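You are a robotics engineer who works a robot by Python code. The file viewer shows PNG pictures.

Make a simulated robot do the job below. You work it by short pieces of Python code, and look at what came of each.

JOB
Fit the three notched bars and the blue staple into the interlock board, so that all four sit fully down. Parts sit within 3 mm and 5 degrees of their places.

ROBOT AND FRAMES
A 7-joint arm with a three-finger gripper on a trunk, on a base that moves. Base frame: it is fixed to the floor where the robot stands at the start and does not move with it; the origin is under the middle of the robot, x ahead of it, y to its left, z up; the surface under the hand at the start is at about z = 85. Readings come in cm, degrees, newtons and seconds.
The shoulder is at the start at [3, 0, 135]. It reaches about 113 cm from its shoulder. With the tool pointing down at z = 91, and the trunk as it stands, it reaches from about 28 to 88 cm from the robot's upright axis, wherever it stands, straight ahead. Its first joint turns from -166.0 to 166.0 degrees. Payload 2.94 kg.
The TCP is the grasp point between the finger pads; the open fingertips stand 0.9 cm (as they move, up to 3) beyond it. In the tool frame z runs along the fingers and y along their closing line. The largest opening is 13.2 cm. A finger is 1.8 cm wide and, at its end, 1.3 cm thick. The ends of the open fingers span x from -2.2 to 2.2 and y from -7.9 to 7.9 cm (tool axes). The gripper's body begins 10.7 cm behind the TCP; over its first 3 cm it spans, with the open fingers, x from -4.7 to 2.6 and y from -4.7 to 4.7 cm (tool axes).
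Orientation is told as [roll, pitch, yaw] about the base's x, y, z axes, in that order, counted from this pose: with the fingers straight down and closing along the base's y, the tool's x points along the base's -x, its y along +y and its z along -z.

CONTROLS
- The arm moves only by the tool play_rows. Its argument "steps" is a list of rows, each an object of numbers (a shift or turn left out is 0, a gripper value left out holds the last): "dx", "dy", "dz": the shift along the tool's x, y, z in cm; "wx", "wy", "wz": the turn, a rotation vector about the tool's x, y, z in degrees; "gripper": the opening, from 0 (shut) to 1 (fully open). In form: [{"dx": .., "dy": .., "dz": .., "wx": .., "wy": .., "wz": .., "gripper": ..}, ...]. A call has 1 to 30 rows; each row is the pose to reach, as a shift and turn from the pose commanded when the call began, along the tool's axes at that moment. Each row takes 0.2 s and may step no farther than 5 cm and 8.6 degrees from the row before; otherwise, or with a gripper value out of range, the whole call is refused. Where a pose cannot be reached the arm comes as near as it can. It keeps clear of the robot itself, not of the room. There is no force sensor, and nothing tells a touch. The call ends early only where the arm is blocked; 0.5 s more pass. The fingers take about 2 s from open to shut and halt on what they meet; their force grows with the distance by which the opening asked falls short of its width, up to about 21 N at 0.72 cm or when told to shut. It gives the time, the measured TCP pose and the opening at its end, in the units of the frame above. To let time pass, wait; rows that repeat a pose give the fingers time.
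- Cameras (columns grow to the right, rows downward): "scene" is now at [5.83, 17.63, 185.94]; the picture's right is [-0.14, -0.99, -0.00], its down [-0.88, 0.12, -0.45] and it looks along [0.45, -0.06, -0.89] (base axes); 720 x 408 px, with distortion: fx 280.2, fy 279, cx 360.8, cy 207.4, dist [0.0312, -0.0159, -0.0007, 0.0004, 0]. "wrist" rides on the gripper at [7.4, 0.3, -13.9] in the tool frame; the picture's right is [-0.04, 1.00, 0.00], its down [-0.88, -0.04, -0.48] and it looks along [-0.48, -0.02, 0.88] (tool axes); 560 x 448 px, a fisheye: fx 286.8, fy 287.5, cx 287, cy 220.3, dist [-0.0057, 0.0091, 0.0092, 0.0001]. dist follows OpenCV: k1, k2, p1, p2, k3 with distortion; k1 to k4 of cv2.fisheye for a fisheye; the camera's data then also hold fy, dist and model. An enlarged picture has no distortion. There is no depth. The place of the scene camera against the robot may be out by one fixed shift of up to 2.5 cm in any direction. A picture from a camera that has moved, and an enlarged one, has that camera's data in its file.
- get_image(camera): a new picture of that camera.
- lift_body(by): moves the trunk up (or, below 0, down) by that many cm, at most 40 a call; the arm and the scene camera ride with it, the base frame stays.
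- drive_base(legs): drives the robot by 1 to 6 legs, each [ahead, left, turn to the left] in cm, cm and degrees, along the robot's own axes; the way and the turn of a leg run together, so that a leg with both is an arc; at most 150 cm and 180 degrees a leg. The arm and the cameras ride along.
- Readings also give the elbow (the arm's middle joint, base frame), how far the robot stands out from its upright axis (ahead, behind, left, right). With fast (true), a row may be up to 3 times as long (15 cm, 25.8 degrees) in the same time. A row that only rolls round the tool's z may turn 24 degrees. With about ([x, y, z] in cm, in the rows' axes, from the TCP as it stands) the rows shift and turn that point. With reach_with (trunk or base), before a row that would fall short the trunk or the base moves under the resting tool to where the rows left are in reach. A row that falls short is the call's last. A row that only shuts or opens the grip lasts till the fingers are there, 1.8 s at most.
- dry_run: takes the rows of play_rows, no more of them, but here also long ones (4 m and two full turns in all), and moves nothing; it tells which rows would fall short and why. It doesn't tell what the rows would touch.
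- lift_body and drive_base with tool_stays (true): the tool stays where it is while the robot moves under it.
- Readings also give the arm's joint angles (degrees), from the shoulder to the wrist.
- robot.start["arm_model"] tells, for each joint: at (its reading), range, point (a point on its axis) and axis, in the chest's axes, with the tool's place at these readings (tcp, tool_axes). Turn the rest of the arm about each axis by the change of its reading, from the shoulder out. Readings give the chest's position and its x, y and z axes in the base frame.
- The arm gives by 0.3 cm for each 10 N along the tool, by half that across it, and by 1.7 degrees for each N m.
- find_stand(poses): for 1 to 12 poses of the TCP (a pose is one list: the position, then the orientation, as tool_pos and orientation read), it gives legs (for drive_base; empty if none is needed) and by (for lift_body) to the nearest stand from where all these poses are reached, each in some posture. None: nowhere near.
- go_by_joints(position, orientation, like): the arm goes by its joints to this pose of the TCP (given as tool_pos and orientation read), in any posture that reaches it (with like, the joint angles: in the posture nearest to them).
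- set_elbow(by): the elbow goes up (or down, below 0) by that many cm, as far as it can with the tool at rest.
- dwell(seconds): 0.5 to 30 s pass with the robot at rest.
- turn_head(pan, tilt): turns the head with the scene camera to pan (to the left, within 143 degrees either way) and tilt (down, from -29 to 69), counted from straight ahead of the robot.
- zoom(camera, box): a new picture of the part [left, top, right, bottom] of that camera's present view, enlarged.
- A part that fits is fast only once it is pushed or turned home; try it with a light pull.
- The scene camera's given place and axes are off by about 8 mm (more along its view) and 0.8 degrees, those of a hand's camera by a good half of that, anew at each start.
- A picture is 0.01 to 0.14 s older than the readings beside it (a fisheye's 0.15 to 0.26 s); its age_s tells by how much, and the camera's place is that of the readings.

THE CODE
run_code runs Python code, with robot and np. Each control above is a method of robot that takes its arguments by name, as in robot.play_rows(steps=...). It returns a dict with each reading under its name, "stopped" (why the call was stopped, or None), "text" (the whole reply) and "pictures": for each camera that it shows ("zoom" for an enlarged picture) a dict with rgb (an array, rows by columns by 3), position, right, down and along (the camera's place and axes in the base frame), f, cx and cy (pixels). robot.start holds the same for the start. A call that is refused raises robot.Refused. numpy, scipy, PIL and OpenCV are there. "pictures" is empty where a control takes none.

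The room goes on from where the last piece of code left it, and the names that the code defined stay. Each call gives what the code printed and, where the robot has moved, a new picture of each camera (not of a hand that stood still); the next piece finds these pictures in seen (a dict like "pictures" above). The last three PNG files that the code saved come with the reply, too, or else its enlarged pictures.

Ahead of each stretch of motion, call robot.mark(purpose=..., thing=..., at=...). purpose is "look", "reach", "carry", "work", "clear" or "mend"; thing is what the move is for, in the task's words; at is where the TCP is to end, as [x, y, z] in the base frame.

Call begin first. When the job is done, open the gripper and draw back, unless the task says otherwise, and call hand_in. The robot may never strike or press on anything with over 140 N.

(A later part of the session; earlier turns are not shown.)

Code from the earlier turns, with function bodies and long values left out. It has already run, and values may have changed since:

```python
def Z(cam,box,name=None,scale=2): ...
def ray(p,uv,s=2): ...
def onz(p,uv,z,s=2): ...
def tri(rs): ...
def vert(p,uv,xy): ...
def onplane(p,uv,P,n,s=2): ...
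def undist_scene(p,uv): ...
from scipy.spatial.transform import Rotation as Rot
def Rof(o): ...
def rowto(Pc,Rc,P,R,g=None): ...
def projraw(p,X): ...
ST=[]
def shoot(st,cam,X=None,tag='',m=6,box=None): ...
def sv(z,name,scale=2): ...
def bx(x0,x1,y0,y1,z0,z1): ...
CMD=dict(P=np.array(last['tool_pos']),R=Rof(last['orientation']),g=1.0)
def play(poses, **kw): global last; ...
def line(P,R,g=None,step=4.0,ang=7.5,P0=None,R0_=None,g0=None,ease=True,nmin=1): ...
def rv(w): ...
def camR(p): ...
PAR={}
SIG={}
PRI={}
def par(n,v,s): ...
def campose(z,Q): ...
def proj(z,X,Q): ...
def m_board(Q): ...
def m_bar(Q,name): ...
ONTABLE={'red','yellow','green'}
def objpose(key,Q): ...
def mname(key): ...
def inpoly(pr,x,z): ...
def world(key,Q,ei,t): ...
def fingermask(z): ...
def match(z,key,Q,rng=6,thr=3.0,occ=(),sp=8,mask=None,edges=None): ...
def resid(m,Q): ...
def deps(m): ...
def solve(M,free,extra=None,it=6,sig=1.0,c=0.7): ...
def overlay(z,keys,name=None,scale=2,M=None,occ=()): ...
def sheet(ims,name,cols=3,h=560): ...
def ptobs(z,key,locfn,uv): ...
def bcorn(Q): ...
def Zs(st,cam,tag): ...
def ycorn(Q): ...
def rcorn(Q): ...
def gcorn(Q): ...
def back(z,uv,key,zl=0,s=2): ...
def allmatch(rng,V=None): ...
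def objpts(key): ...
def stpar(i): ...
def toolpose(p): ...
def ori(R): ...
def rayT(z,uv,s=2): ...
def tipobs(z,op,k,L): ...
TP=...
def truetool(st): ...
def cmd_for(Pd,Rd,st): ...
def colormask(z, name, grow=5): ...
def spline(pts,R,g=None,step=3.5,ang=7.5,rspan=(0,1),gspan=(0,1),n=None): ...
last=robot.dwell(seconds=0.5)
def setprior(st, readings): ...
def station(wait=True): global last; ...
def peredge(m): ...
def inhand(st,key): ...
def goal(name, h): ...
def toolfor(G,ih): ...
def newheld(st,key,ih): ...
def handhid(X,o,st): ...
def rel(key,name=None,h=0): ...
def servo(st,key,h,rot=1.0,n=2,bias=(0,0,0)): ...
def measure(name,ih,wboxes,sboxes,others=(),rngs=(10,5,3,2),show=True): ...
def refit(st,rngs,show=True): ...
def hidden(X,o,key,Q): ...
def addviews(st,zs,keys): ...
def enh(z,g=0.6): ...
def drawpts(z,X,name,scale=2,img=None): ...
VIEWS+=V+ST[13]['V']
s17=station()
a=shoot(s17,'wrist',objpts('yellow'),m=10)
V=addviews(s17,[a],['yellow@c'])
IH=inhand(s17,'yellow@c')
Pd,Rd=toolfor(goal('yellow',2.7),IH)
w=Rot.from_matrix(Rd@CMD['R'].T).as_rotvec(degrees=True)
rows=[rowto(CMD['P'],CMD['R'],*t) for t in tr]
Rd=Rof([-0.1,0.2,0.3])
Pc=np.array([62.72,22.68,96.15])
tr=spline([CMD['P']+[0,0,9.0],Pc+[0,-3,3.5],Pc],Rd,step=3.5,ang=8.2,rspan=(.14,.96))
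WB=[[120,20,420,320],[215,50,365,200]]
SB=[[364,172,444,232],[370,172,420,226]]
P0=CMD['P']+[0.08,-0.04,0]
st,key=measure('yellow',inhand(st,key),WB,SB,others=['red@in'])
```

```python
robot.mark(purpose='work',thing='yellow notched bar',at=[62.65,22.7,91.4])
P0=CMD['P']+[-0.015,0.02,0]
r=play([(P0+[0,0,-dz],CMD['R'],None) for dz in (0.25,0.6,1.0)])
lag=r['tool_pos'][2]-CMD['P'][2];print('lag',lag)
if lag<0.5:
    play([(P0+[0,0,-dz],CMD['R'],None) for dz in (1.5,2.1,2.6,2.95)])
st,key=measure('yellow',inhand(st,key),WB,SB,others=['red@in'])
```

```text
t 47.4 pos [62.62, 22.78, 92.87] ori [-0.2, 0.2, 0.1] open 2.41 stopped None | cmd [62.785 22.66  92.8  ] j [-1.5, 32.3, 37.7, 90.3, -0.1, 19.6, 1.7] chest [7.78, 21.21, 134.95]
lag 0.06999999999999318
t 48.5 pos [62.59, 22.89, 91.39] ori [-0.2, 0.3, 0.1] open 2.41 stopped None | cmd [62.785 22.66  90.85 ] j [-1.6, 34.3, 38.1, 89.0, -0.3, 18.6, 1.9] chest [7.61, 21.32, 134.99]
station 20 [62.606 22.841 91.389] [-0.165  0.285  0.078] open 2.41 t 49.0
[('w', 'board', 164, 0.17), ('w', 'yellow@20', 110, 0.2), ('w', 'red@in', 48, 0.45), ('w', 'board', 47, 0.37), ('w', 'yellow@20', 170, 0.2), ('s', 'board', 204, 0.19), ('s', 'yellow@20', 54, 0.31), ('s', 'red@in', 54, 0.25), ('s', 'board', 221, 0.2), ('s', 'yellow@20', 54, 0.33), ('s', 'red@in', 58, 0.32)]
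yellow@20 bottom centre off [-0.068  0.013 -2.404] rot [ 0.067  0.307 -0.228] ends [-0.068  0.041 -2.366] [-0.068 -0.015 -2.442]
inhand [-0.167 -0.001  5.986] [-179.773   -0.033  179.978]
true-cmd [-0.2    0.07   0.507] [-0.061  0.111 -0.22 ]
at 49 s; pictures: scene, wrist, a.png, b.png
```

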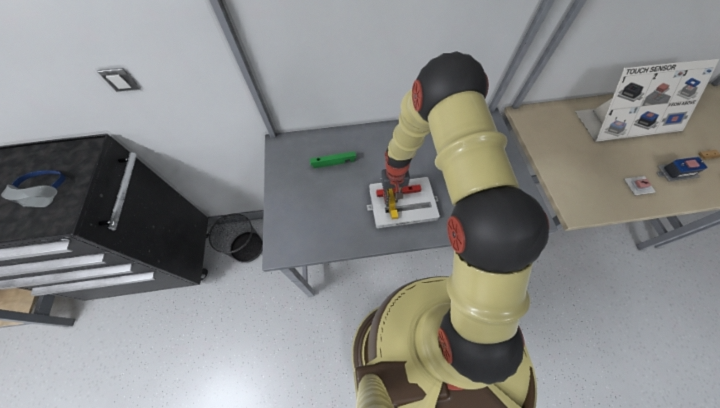

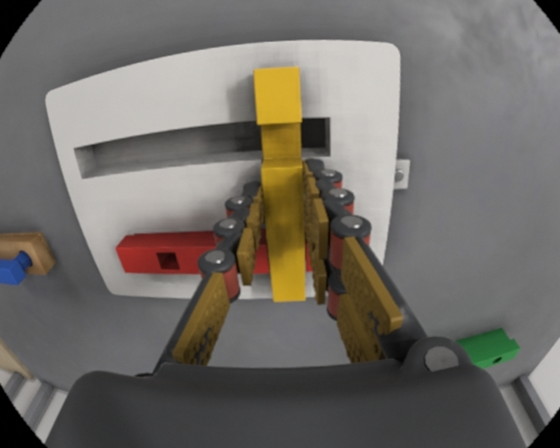

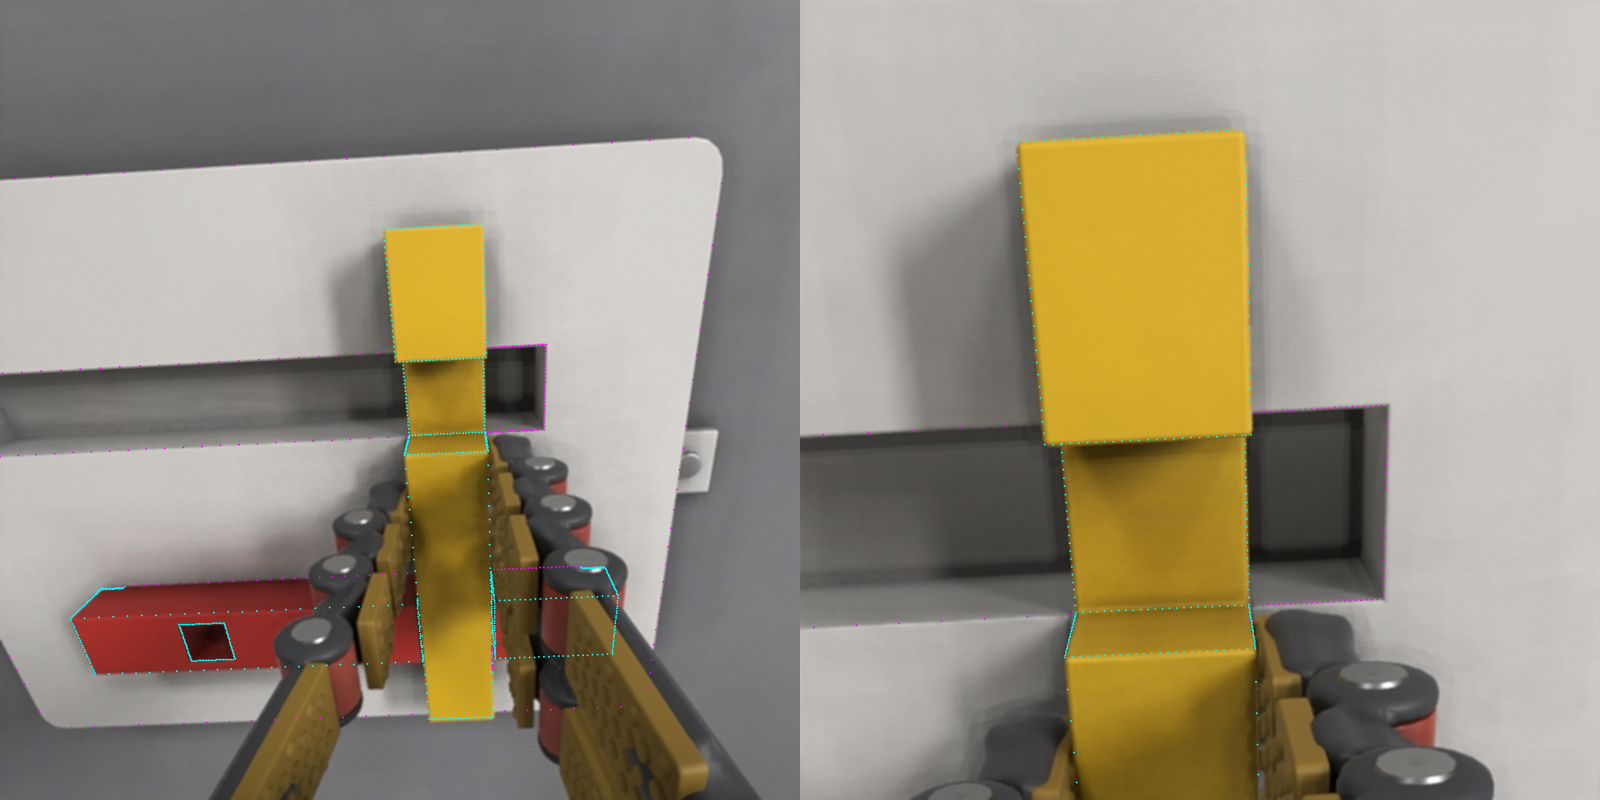

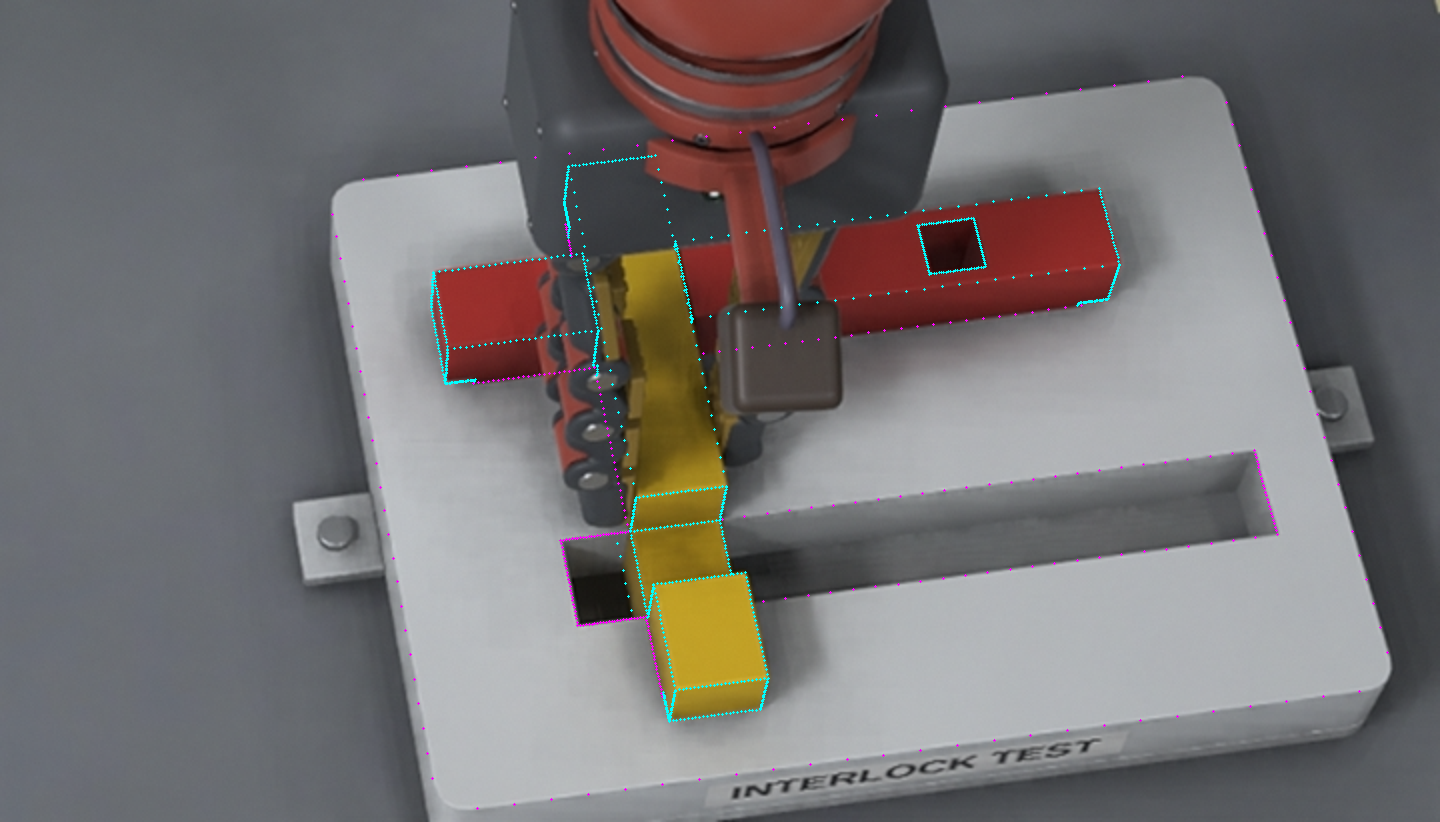

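```python
s20=st
robot.mark(purpose='clear',thing='yellow notched bar',at=[62.65,22.8,97])
P0=CMD['P']+[0.06,0,0.25];R1=CMD['R']
play([(P0,R1,None),(P0,R1,0.33)])
P,R=objpose('green',PAR)
Pd=P+R@np.array([-0.3,0,PAR['bar_d'][1]+1.5]);Rd=Rof([0,0,PAR['green'][5]]);print(Pd,ori(Rd))
Pc=Pd+[0.12,-0.05,-0.22]
tr=spline([CMD['P']+[0,0,7.5],Pc+[-2.5,-2.5,7.5],Pc+[0,0,4.0]],Rd,step=3.5,ang=8,rspan=(.15,.93))
rows=[rowto(CMD['P'],CMD['R'],*t) for t in tr];dr=robot.dry_run(steps=rows)['text'];print(len(rows),dr,last['opening'])
if last['opening']>3.8 and 'every row' in dr:
    robot.mark(purpose='reach',thing='green notched bar',at=[float(x) for x in Pd])
    play(tr)
    st=station()
    a=shoot(st,'wrist',objpts('green'),tag='green',m=10);overlay(a,['green'],'a.png')
    par('yellow@in',PAR['yellow@20'],[.3,.3,.3,1,1,1])
    b=shoot(st,'scene',box=[364,172,444,232]);overlay(b,['board','red@in','yellow@in'],'b.png')
```

```text
t 50.1 pos [62.61, 22.75, 91.36] ori [-0.3, 0.3, 0.1] open 4.35 stopped None | cmd [62.845 22.66  91.1  ] j [-1.6, 34.8, 36.9, 89.9, -0.4, 18.4, 2.1] chest [7.69, 21.27, 134.93]
[87.142 44.256 90.659] [  0.      0.    -86.528]
15 every row is in reach 4.35
t 53.6 pos [87.15, 44.3, 94.54] ori [0.1, -0.1, -86.6] open 4.32 stopped None | cmd [87.262 44.206 94.439] j [-16.6, 68.2, 12.8, 44.5, -0.1, 54.0, 103.2] chest [8.04, 21.4, 134.87]
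station 21 [87.124 44.373 94.56 ] [  0.164  -0.093 -86.497] open 4.32 t 54.1
at 54 s; pictures: scene, wrist, a.png, b.png
```

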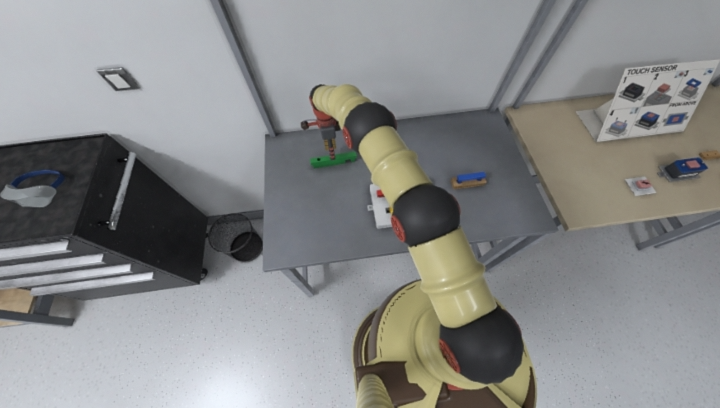

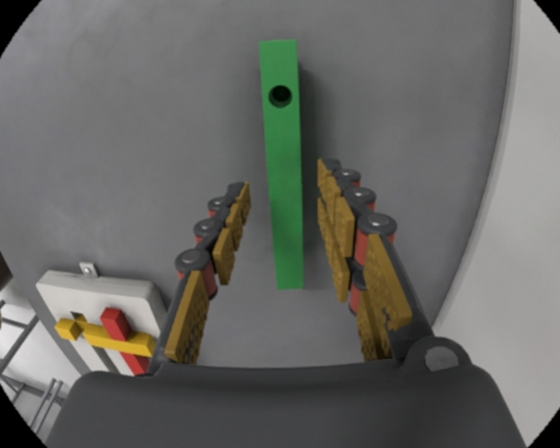

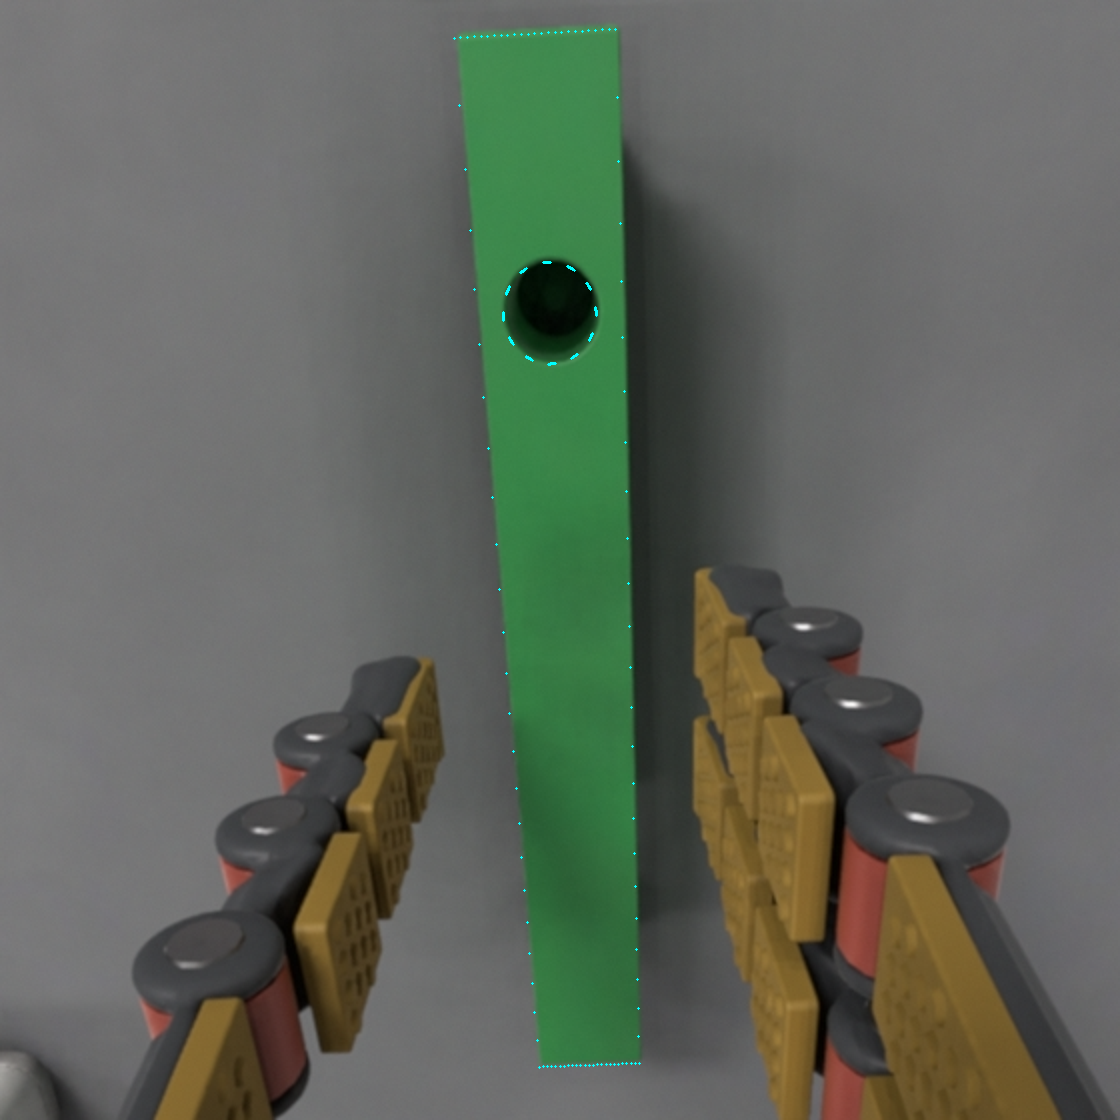

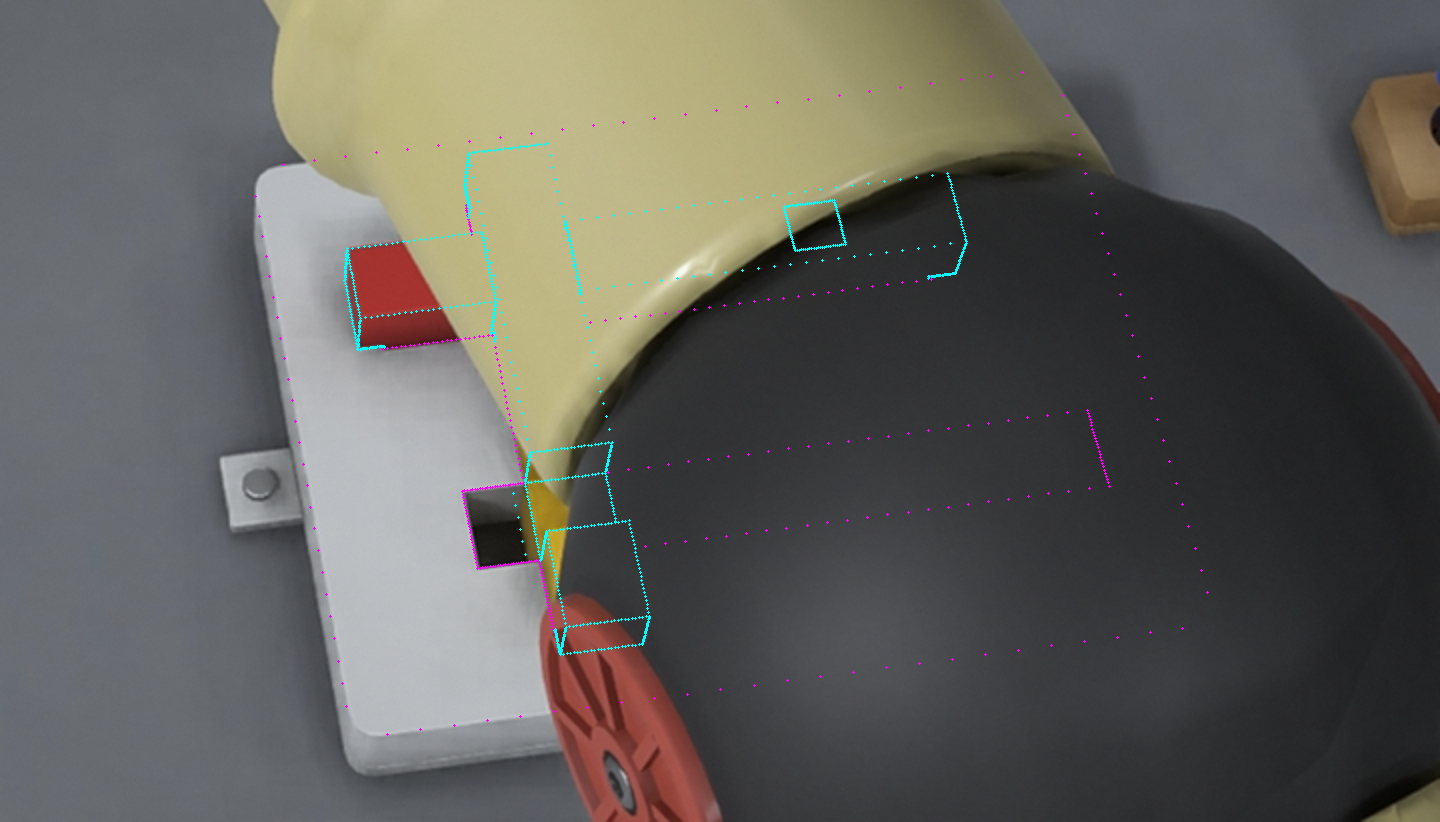

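```python
s21=st
c=shoot(st,'wrist',box=[235,30,325,125]);e=shoot(st,'scene',box=[305,143,365,175])
V=addviews(st,[a,c],['green'])+[(e,'green',dict(occ=(('hand',21),),mask=colormask(e,'green')))]
SIG['w21'][:3]=0.1
for rng in (6,3):
    m=allmatch(rng,V);solve(m,['w21','s21'],it=3,c=max(.7,rng/3))
VIEWS+=V
for i in (18,19):SIG['w%d'%i][:3]=0.1
VIEWS+=ST[18]['V']
for rng in (3,2):
    M=allmatch(rng);C=solve(M+TP,list(PAR),it=2)
for k in ['wm','tz','board','green','bar_d','green_d','board_d']:print(k,PAR[k],C[k])
P,R=objpose('green',PAR)
Pd=P+R@np.array([-0.3,0,PAR['bar_d'][1]+1.5]);Rd=Rof([0,0,PAR['green'][5]])
Pc,Rc=cmd_for(Pd,Rd,s21);print(Pd,Pc,ori(Rc))
robot.mark(purpose='reach',thing='green notched bar',at=[float(x) for x in Pd])
play(line(Pc,CMD['R'],step=1.4))
st=station()
a=shoot(st,'wrist',objpts('green'),tag='green',m=10);overlay(a,['green'],'a.png')
```

```text
wm [ 0.156  0.109  0.152 -0.374  0.143  0.256] [0.018 0.033 0.062 0.041 0.051 0.067]
tz [84.83] [0.079]
board [66.7   22.736 87.779 -0.006  0.051  0.326] [0.038 0.039 0.077 0.024 0.033 0.072]
green [ 87.174  43.968  -0.      0.     -0.    -86.534] [0.051 0.045 0.001 0.001 0.001 0.074]
bar_d [2.378 4.34  2.484 0.807 2.412] [0.004 0.007 0.009 0.004 0.008]
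green_d [18.403  4.967  7.501 -6.232  1.524] [0.027 0.012 0.014 0.011 0.008]
board_d [  2.51    2.514   2.505  -7.494 -12.043   4.556 -15.538   3.055 -11.048   3.265 -13.48    5.494 -17.477   7.49 ] [0.006 0.004 0.004 0.011 0.019 0.011 0.023 0.006 0.016 0.007 0.019 0.009 0.025 0.011]
[87.156 44.267 90.669] [87.311 44.132 90.552] [ -0.155   0.18  -86.611]
t 55.9 pos [87.18, 44.22, 90.95] ori [0.2, -0.1, -86.5] open 4.32 stopped None | cmd [87.311 44.132 90.552] j [-16.5, 72.4, 12.5, 41.7, -0.1, 52.8, 103.1] chest [8.03, 21.38, 134.87]
station 22 [87.214 44.206 90.893] [  0.215  -0.122 -86.479] open 4.32 t 56.4
at 56 s; pictures: scene, wrist, a.png
```

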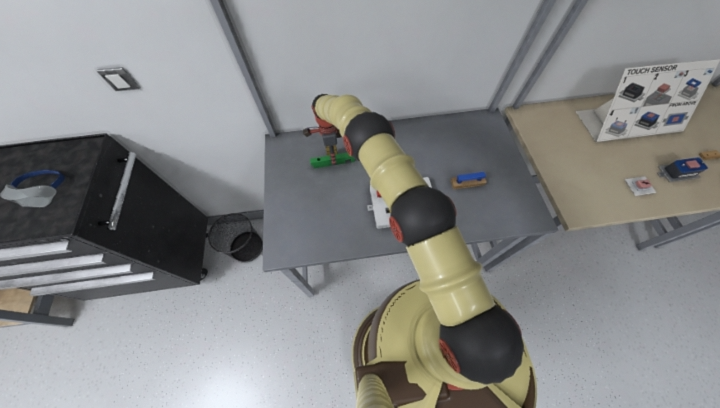

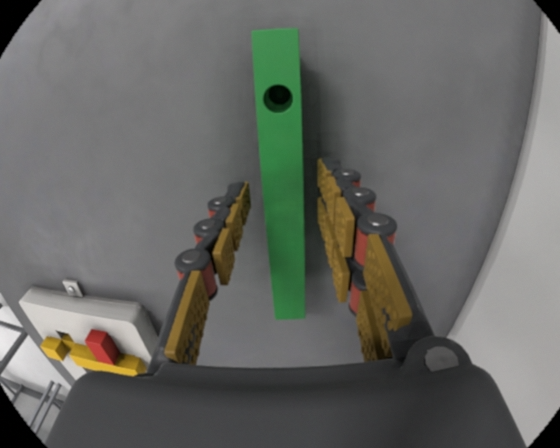

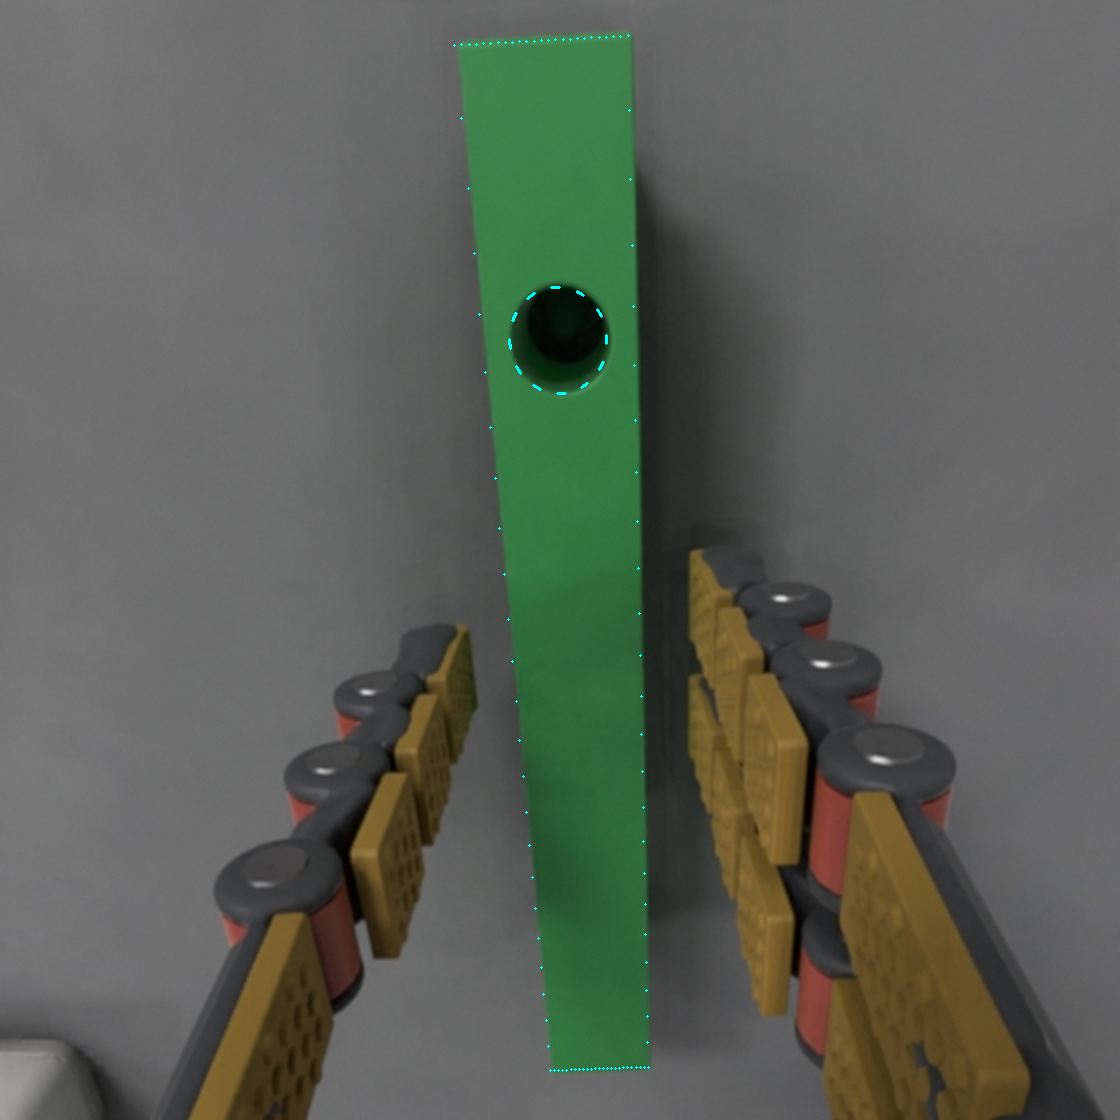

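```python
robot.mark(purpose='reach',thing='green notched bar',at=[float(x) for x in Pd])
P0=CMD['P']+[0,0,-0.2]
play([(P0,CMD['R'],0.28),(P0,CMD['R'],0.0)])
s23=station()
a=shoot(s23,'wrist',objpts('green'),m=10);e=shoot(s23,'scene',box=[305,143,365,175])
par('green@c',PAR['green'],[1,1,.001,.3,.1,2]);ONTABLE.add('green@c');PRI['green@c'][2:5]=0
V=addviews(s23,[a],['green@c'])+[(e,'green@c',dict(occ=(('hand',23),),mask=colormask(e,'green')))]
for rng in (10,5,3):
    m=allmatch(rng,V);solve(m,['w23','s23','green@c'],it=3,c=max(.7,rng/3))
IH=inhand(s23,'green@c');print(IH[0],Rot.from_matrix(IH[1]).as_euler('xyz',degrees=True),PAR['green@c'],PAR['w23']-PRI['w23'])
overlay(a,['green@c'],'a.png')
Pd,Rd=toolfor(goal('green',2.7),IH);print(Pd,ori(Rd))
Pc=Pd+[0.15,-0.1,-0.28];Rd=Rof([0,0.1,ori(Rd)[2]])
w=Rot.from_matrix(Rd@CMD['R'].T).as_rotvec(degrees=True);print(w)
tr=spline([CMD['P']+[0,0,8.5],Pc+[2.2,2.2,3.2],Pc],Rd,step=3.5,ang=8.3,rspan=(.12,.96))
rows=[rowto(CMD['P'],CMD['R'],*t) for t in tr];print(len(rows),robot.dry_run(steps=rows[:30])['text'])
for t in tr:print(t[0],ori(t[1])[2].round(1))
```

```text
t 57.4 pos [87.16, 44.03, 90.58] ori [0.0, -0.2, -86.5] open 2.39 stopped None | cmd [87.311 44.132 90.352] j [-16.5, 73.0, 12.2, 41.3, -0.2, 53.1, 103.2] chest [8.03, 21.38, 134.87]
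station 23 [87.135 44.115 90.571] [  0.016  -0.246 -86.505] open 2.39 t 57.9
[-0.253 -0.019  5.744] [ 179.973   -0.288 -179.966] [ 87.107  43.834   0.     -0.028   0.009 -86.531] [-0.023  0.009 -0.004 -0.035  0.015  0.008]
[59.234 16.171 96.229] [ 0.078 -0.282 90.359]
[ -0.005   0.154 176.886]
27 every row is in reach
[87.311 44.132 91.241] -86.5
[87.311 44.132 93.019] -86.5
[87.311 44.132 94.796] -86.5
[86.691 43.509 96.286] -83.5
[85.604 42.415 97.156] -75.4
[84.415 41.221 97.717] -67.3
[83.191 39.99  98.099] -59.2
[81.954 38.746 98.382] -51.1
[80.709 37.495 98.592] -43.0
[79.46  36.24  98.745] -34.9
[78.209 34.982 98.854] -26.8
[76.956 33.723 98.929] -18.7
[75.703 32.463 98.976] -10.6
[74.45  31.203 99.001] -2.5
[73.196 29.943 99.011] 5.6
[71.942 28.683 99.014] 13.7
[70.689 27.423 99.006] 21.8
[69.435 26.163 98.985] 29.9
[68.182 24.903 98.949] 38.0
[66.929 23.644 98.894] 46.1
[65.676 22.385 98.814] 54.2
[64.425 21.128 98.701] 62.3
[63.176 19.873 98.54 ] 70.4
[61.935 18.626 98.287] 78.5
[60.734 17.421 97.796] 86.6
[59.822 16.509 96.586] 90.4
[59.384 16.071 95.949] 90.4
at 58 s; pictures: scene, wrist, a.png
```

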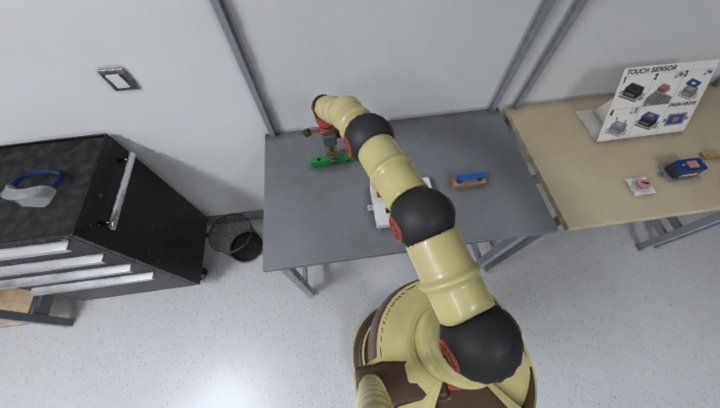

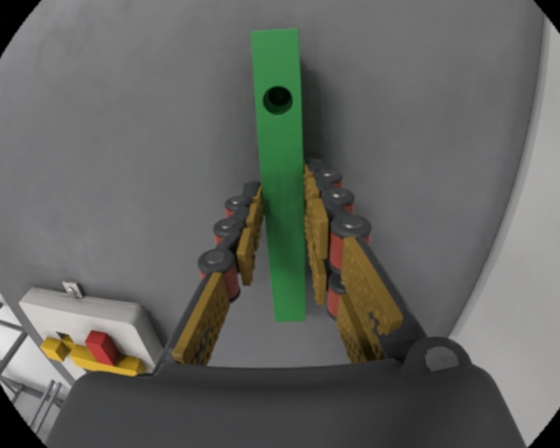

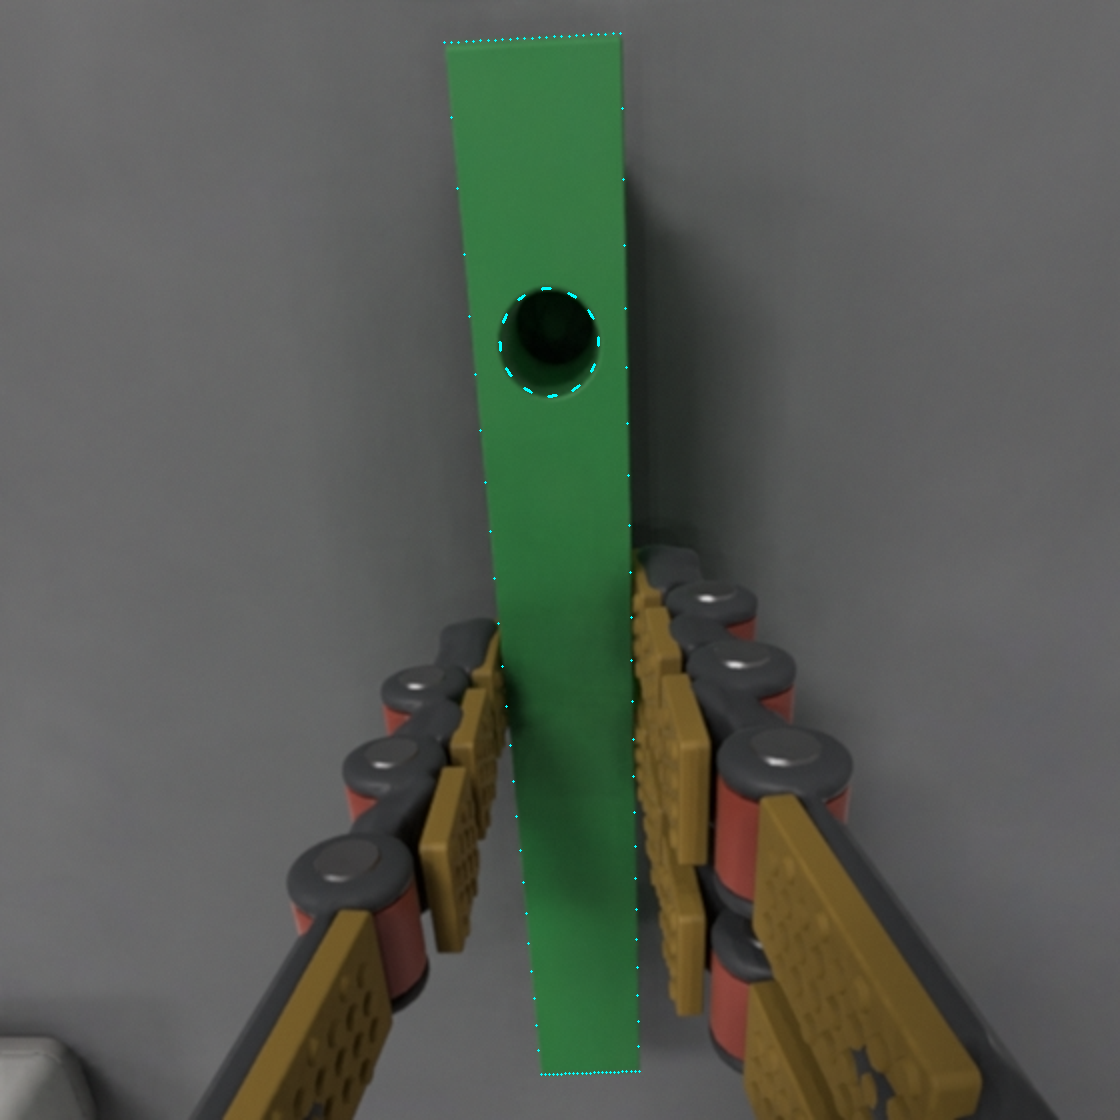

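```python
Rd=Rof([0.05,-0.1,90.4]);Pc=np.array([59.36,16.07,95.97])
tr=spline([CMD['P']+[0,0,8.5],Pc+[2.2,2.2,3.2],Pc],Rd,step=3.5,ang=8.3,rspan=(.12,.96))
robot.mark(purpose='carry',thing='green notched bar',at=[float(x) for x in toolfor(goal('green',-2.37),IH)[0]])
play(tr)
WB=[[170,10,470,335],[215,15,365,165]];SB=[[364,172,444,232],[372,188,442,224]]
st,key=measure('green',IH,WB,SB,others=['red@in','yellow@in'],show=False)
def refit2(st,keys,rngs=(3,2)):
    for rng in rngs:
        m=allmatch(rng,st['V']);solve(m,['w%d'%st['i'],'s%d'%st['i']]+keys,it=3,c=max(.7,rng/3))
    for k in keys:rel(k)
    sheet([overlay(z,st['keys']) for z in st['zs'] if z['cam']=='wrist'][:2],'a.png',cols=2,h=800);overlay(st['zs'][-1],st['keys'],'b.png')
refit2(st,[key,'yellow@in','red@in'])
```

```text
t 64.2 pos [59.24, 16.3, 96.19] ori [0.0, -0.1, 90.2] open 2.39 stopped None | cmd [59.36 16.07 95.97] j [6.0, 25.4, 39.3, 96.4, 0.2, 18.8, -96.2] chest [7.76, 21.06, 134.87]
station 24 [59.202 16.292 96.176] [ 0.04  -0.089 90.148] open 2.39 t 64.7
[('w', 'board', 92, 0.11), ('w', 'green@24', 93, 0.19), ('w', 'red@in', 71, 0.15), ('w', 'yellow@in', 9, 1.29), ('w', 'board', 59, 0.35), ('w', 'green@24', 59, 0.12), ('w', 'red@in', 5, 0.38), ('s', 'board', 175, 0.17), ('s', 'green@24', 117, 0.2), ('s', 'red@in', 55, 0.5), ('s', 'yellow@in', 76, 0.51), ('s', 'board', 178, 0.39), ('s', 'green@24', 150, 0.22), ('s', 'red@in', 81, 0.52), ('s', 'yellow@in', 83, 0.31)]
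green@24 bottom centre off [ 0.002 -0.048  2.648] rot [-0.374 -0.351 -0.265] ends [-0.041 -0.047  2.708] [ 0.045 -0.048  2.589]
inhand [-0.266 -0.043  5.743] [ 179.729   -0.361 -179.907]
true-cmd [-0.159  0.07   0.208] [-0.08   0.118 -0.247]
green@24 bottom centre off [ 0.007 -0.042  2.664] rot [-0.337 -0.303 -0.296] ends [-0.041 -0.042  2.718] [ 0.055 -0.042  2.61 ]
yellow@in bottom centre off [ 0.068  0.    -2.363] rot [-0.173 -0.281 -0.169] ends [ 0.068  0.021 -2.398] [ 0.068 -0.021 -2.328]
red@in bottom centre off [-0.013  0.029 -2.325] rot [ 0.12  -0.147 -0.131] ends [-0.031  0.029 -2.342] [ 0.006  0.029 -2.308]
at 65 s; pictures: scene, wrist, a.png, b.png
```

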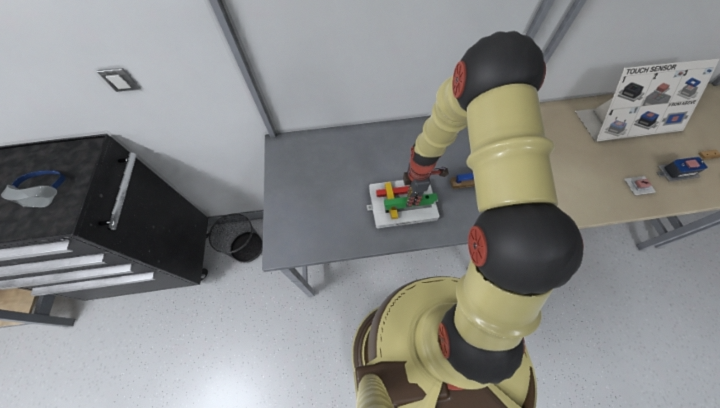

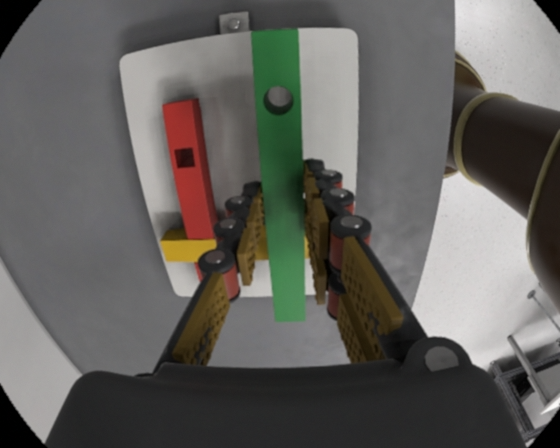

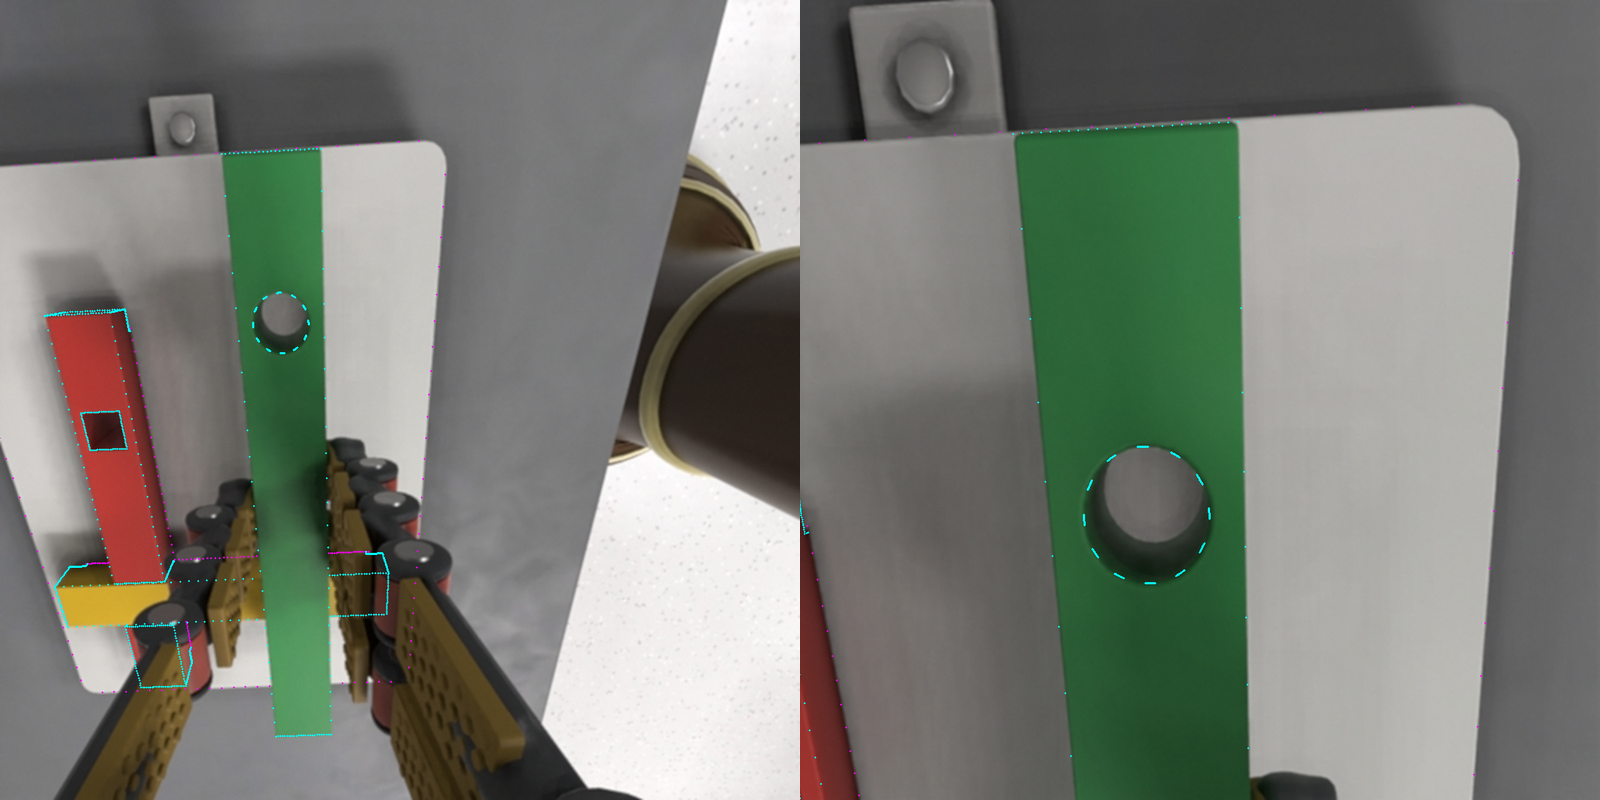

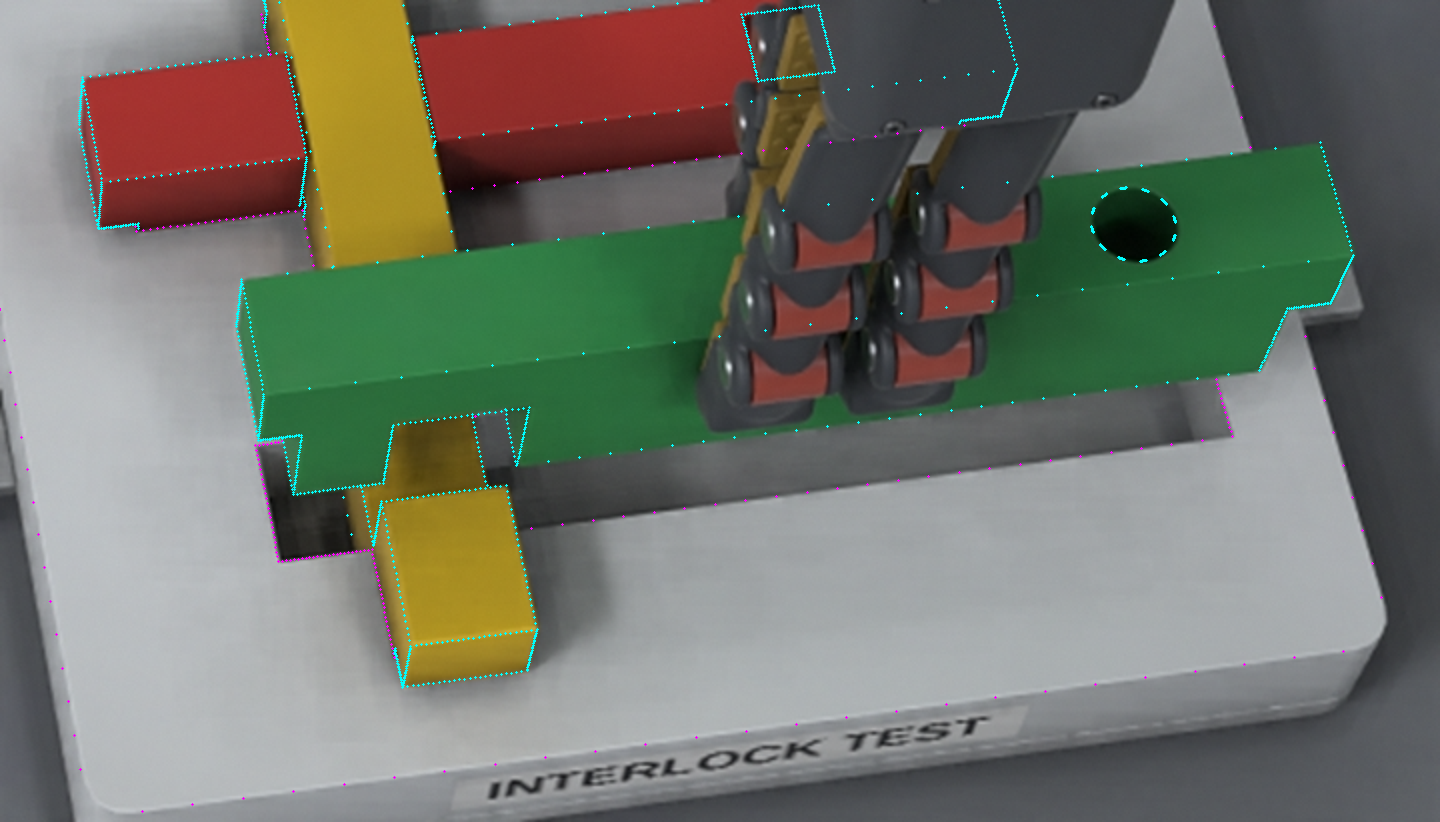

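```python
P0=CMD['P']+[0.0,0.05,0];R1=rv([0.1,0,0.13])@CMD['R']
play([(P0+[0,0,-dz],R1,None) for dz in (0.25,0.75,1.35,1.95,2.3)])
st,key=measure('green',inhand(st,key),WB,SB,others=['red@in','yellow@in'],show=False)
refit2(st,[key,'yellow@in'])
```

```text
t 66.2 pos [59.38, 16.2, 94.01] ori [0.1, 0.0, 90.6] open 2.39 stopped None | cmd [59.36 16.12 93.67] j [6.0, 28.0, 40.1, 94.7, 0.2, 17.1, -96.6] chest [7.77, 21.05, 134.87]
station 25 [59.305 16.278 93.88 ] [ 0.159 -0.028 90.623] open 2.39 t 66.7
[('w', 'board', 85, 0.11), ('w', 'green@25', 98, 0.21), ('w', 'red@in', 72, 0.1), ('w', 'yellow@in', 12, 0.21), ('w', 'board', 45, 0.19), ('w', 'green@25', 61, 0.12), ('s', 'board', 155, 0.18), ('s', 'green@25', 97, 0.47), ('s', 'red@in', 52, 0.14), ('s', 'yellow@in', 75, 0.23), ('s', 'board', 152, 0.15), ('s', 'green@25', 114, 0.48), ('s', 'red@in', 77, 0.14), ('s', 'yellow@in', 87, 0.22)]
green@25 bottom centre off [ 0.001 -0.011  0.439] rot [-0.563  0.977  0.218] ends [ 0.037 -0.011  0.529] [-0.035 -0.012  0.349]
inhand [-0.257  0.045  5.732] [-179.094   -0.477 -179.919]
true-cmd [-0.057  0.074  0.288] [0.074 0.29  0.098]
green@25 bottom centre off [ 0.087 -0.007  0.435] rot [-0.425 -0.18   0.207] ends [ 0.121 -0.007  0.503] [ 0.054 -0.007  0.367]
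yellow@in bottom centre off [ 0.064  0.014 -2.359] rot [ 0.075 -0.222 -0.164] ends [ 0.064  0.035 -2.386] [ 0.064 -0.006 -2.331]
at 67 s; pictures: scene, wrist, a.png, b.png
```

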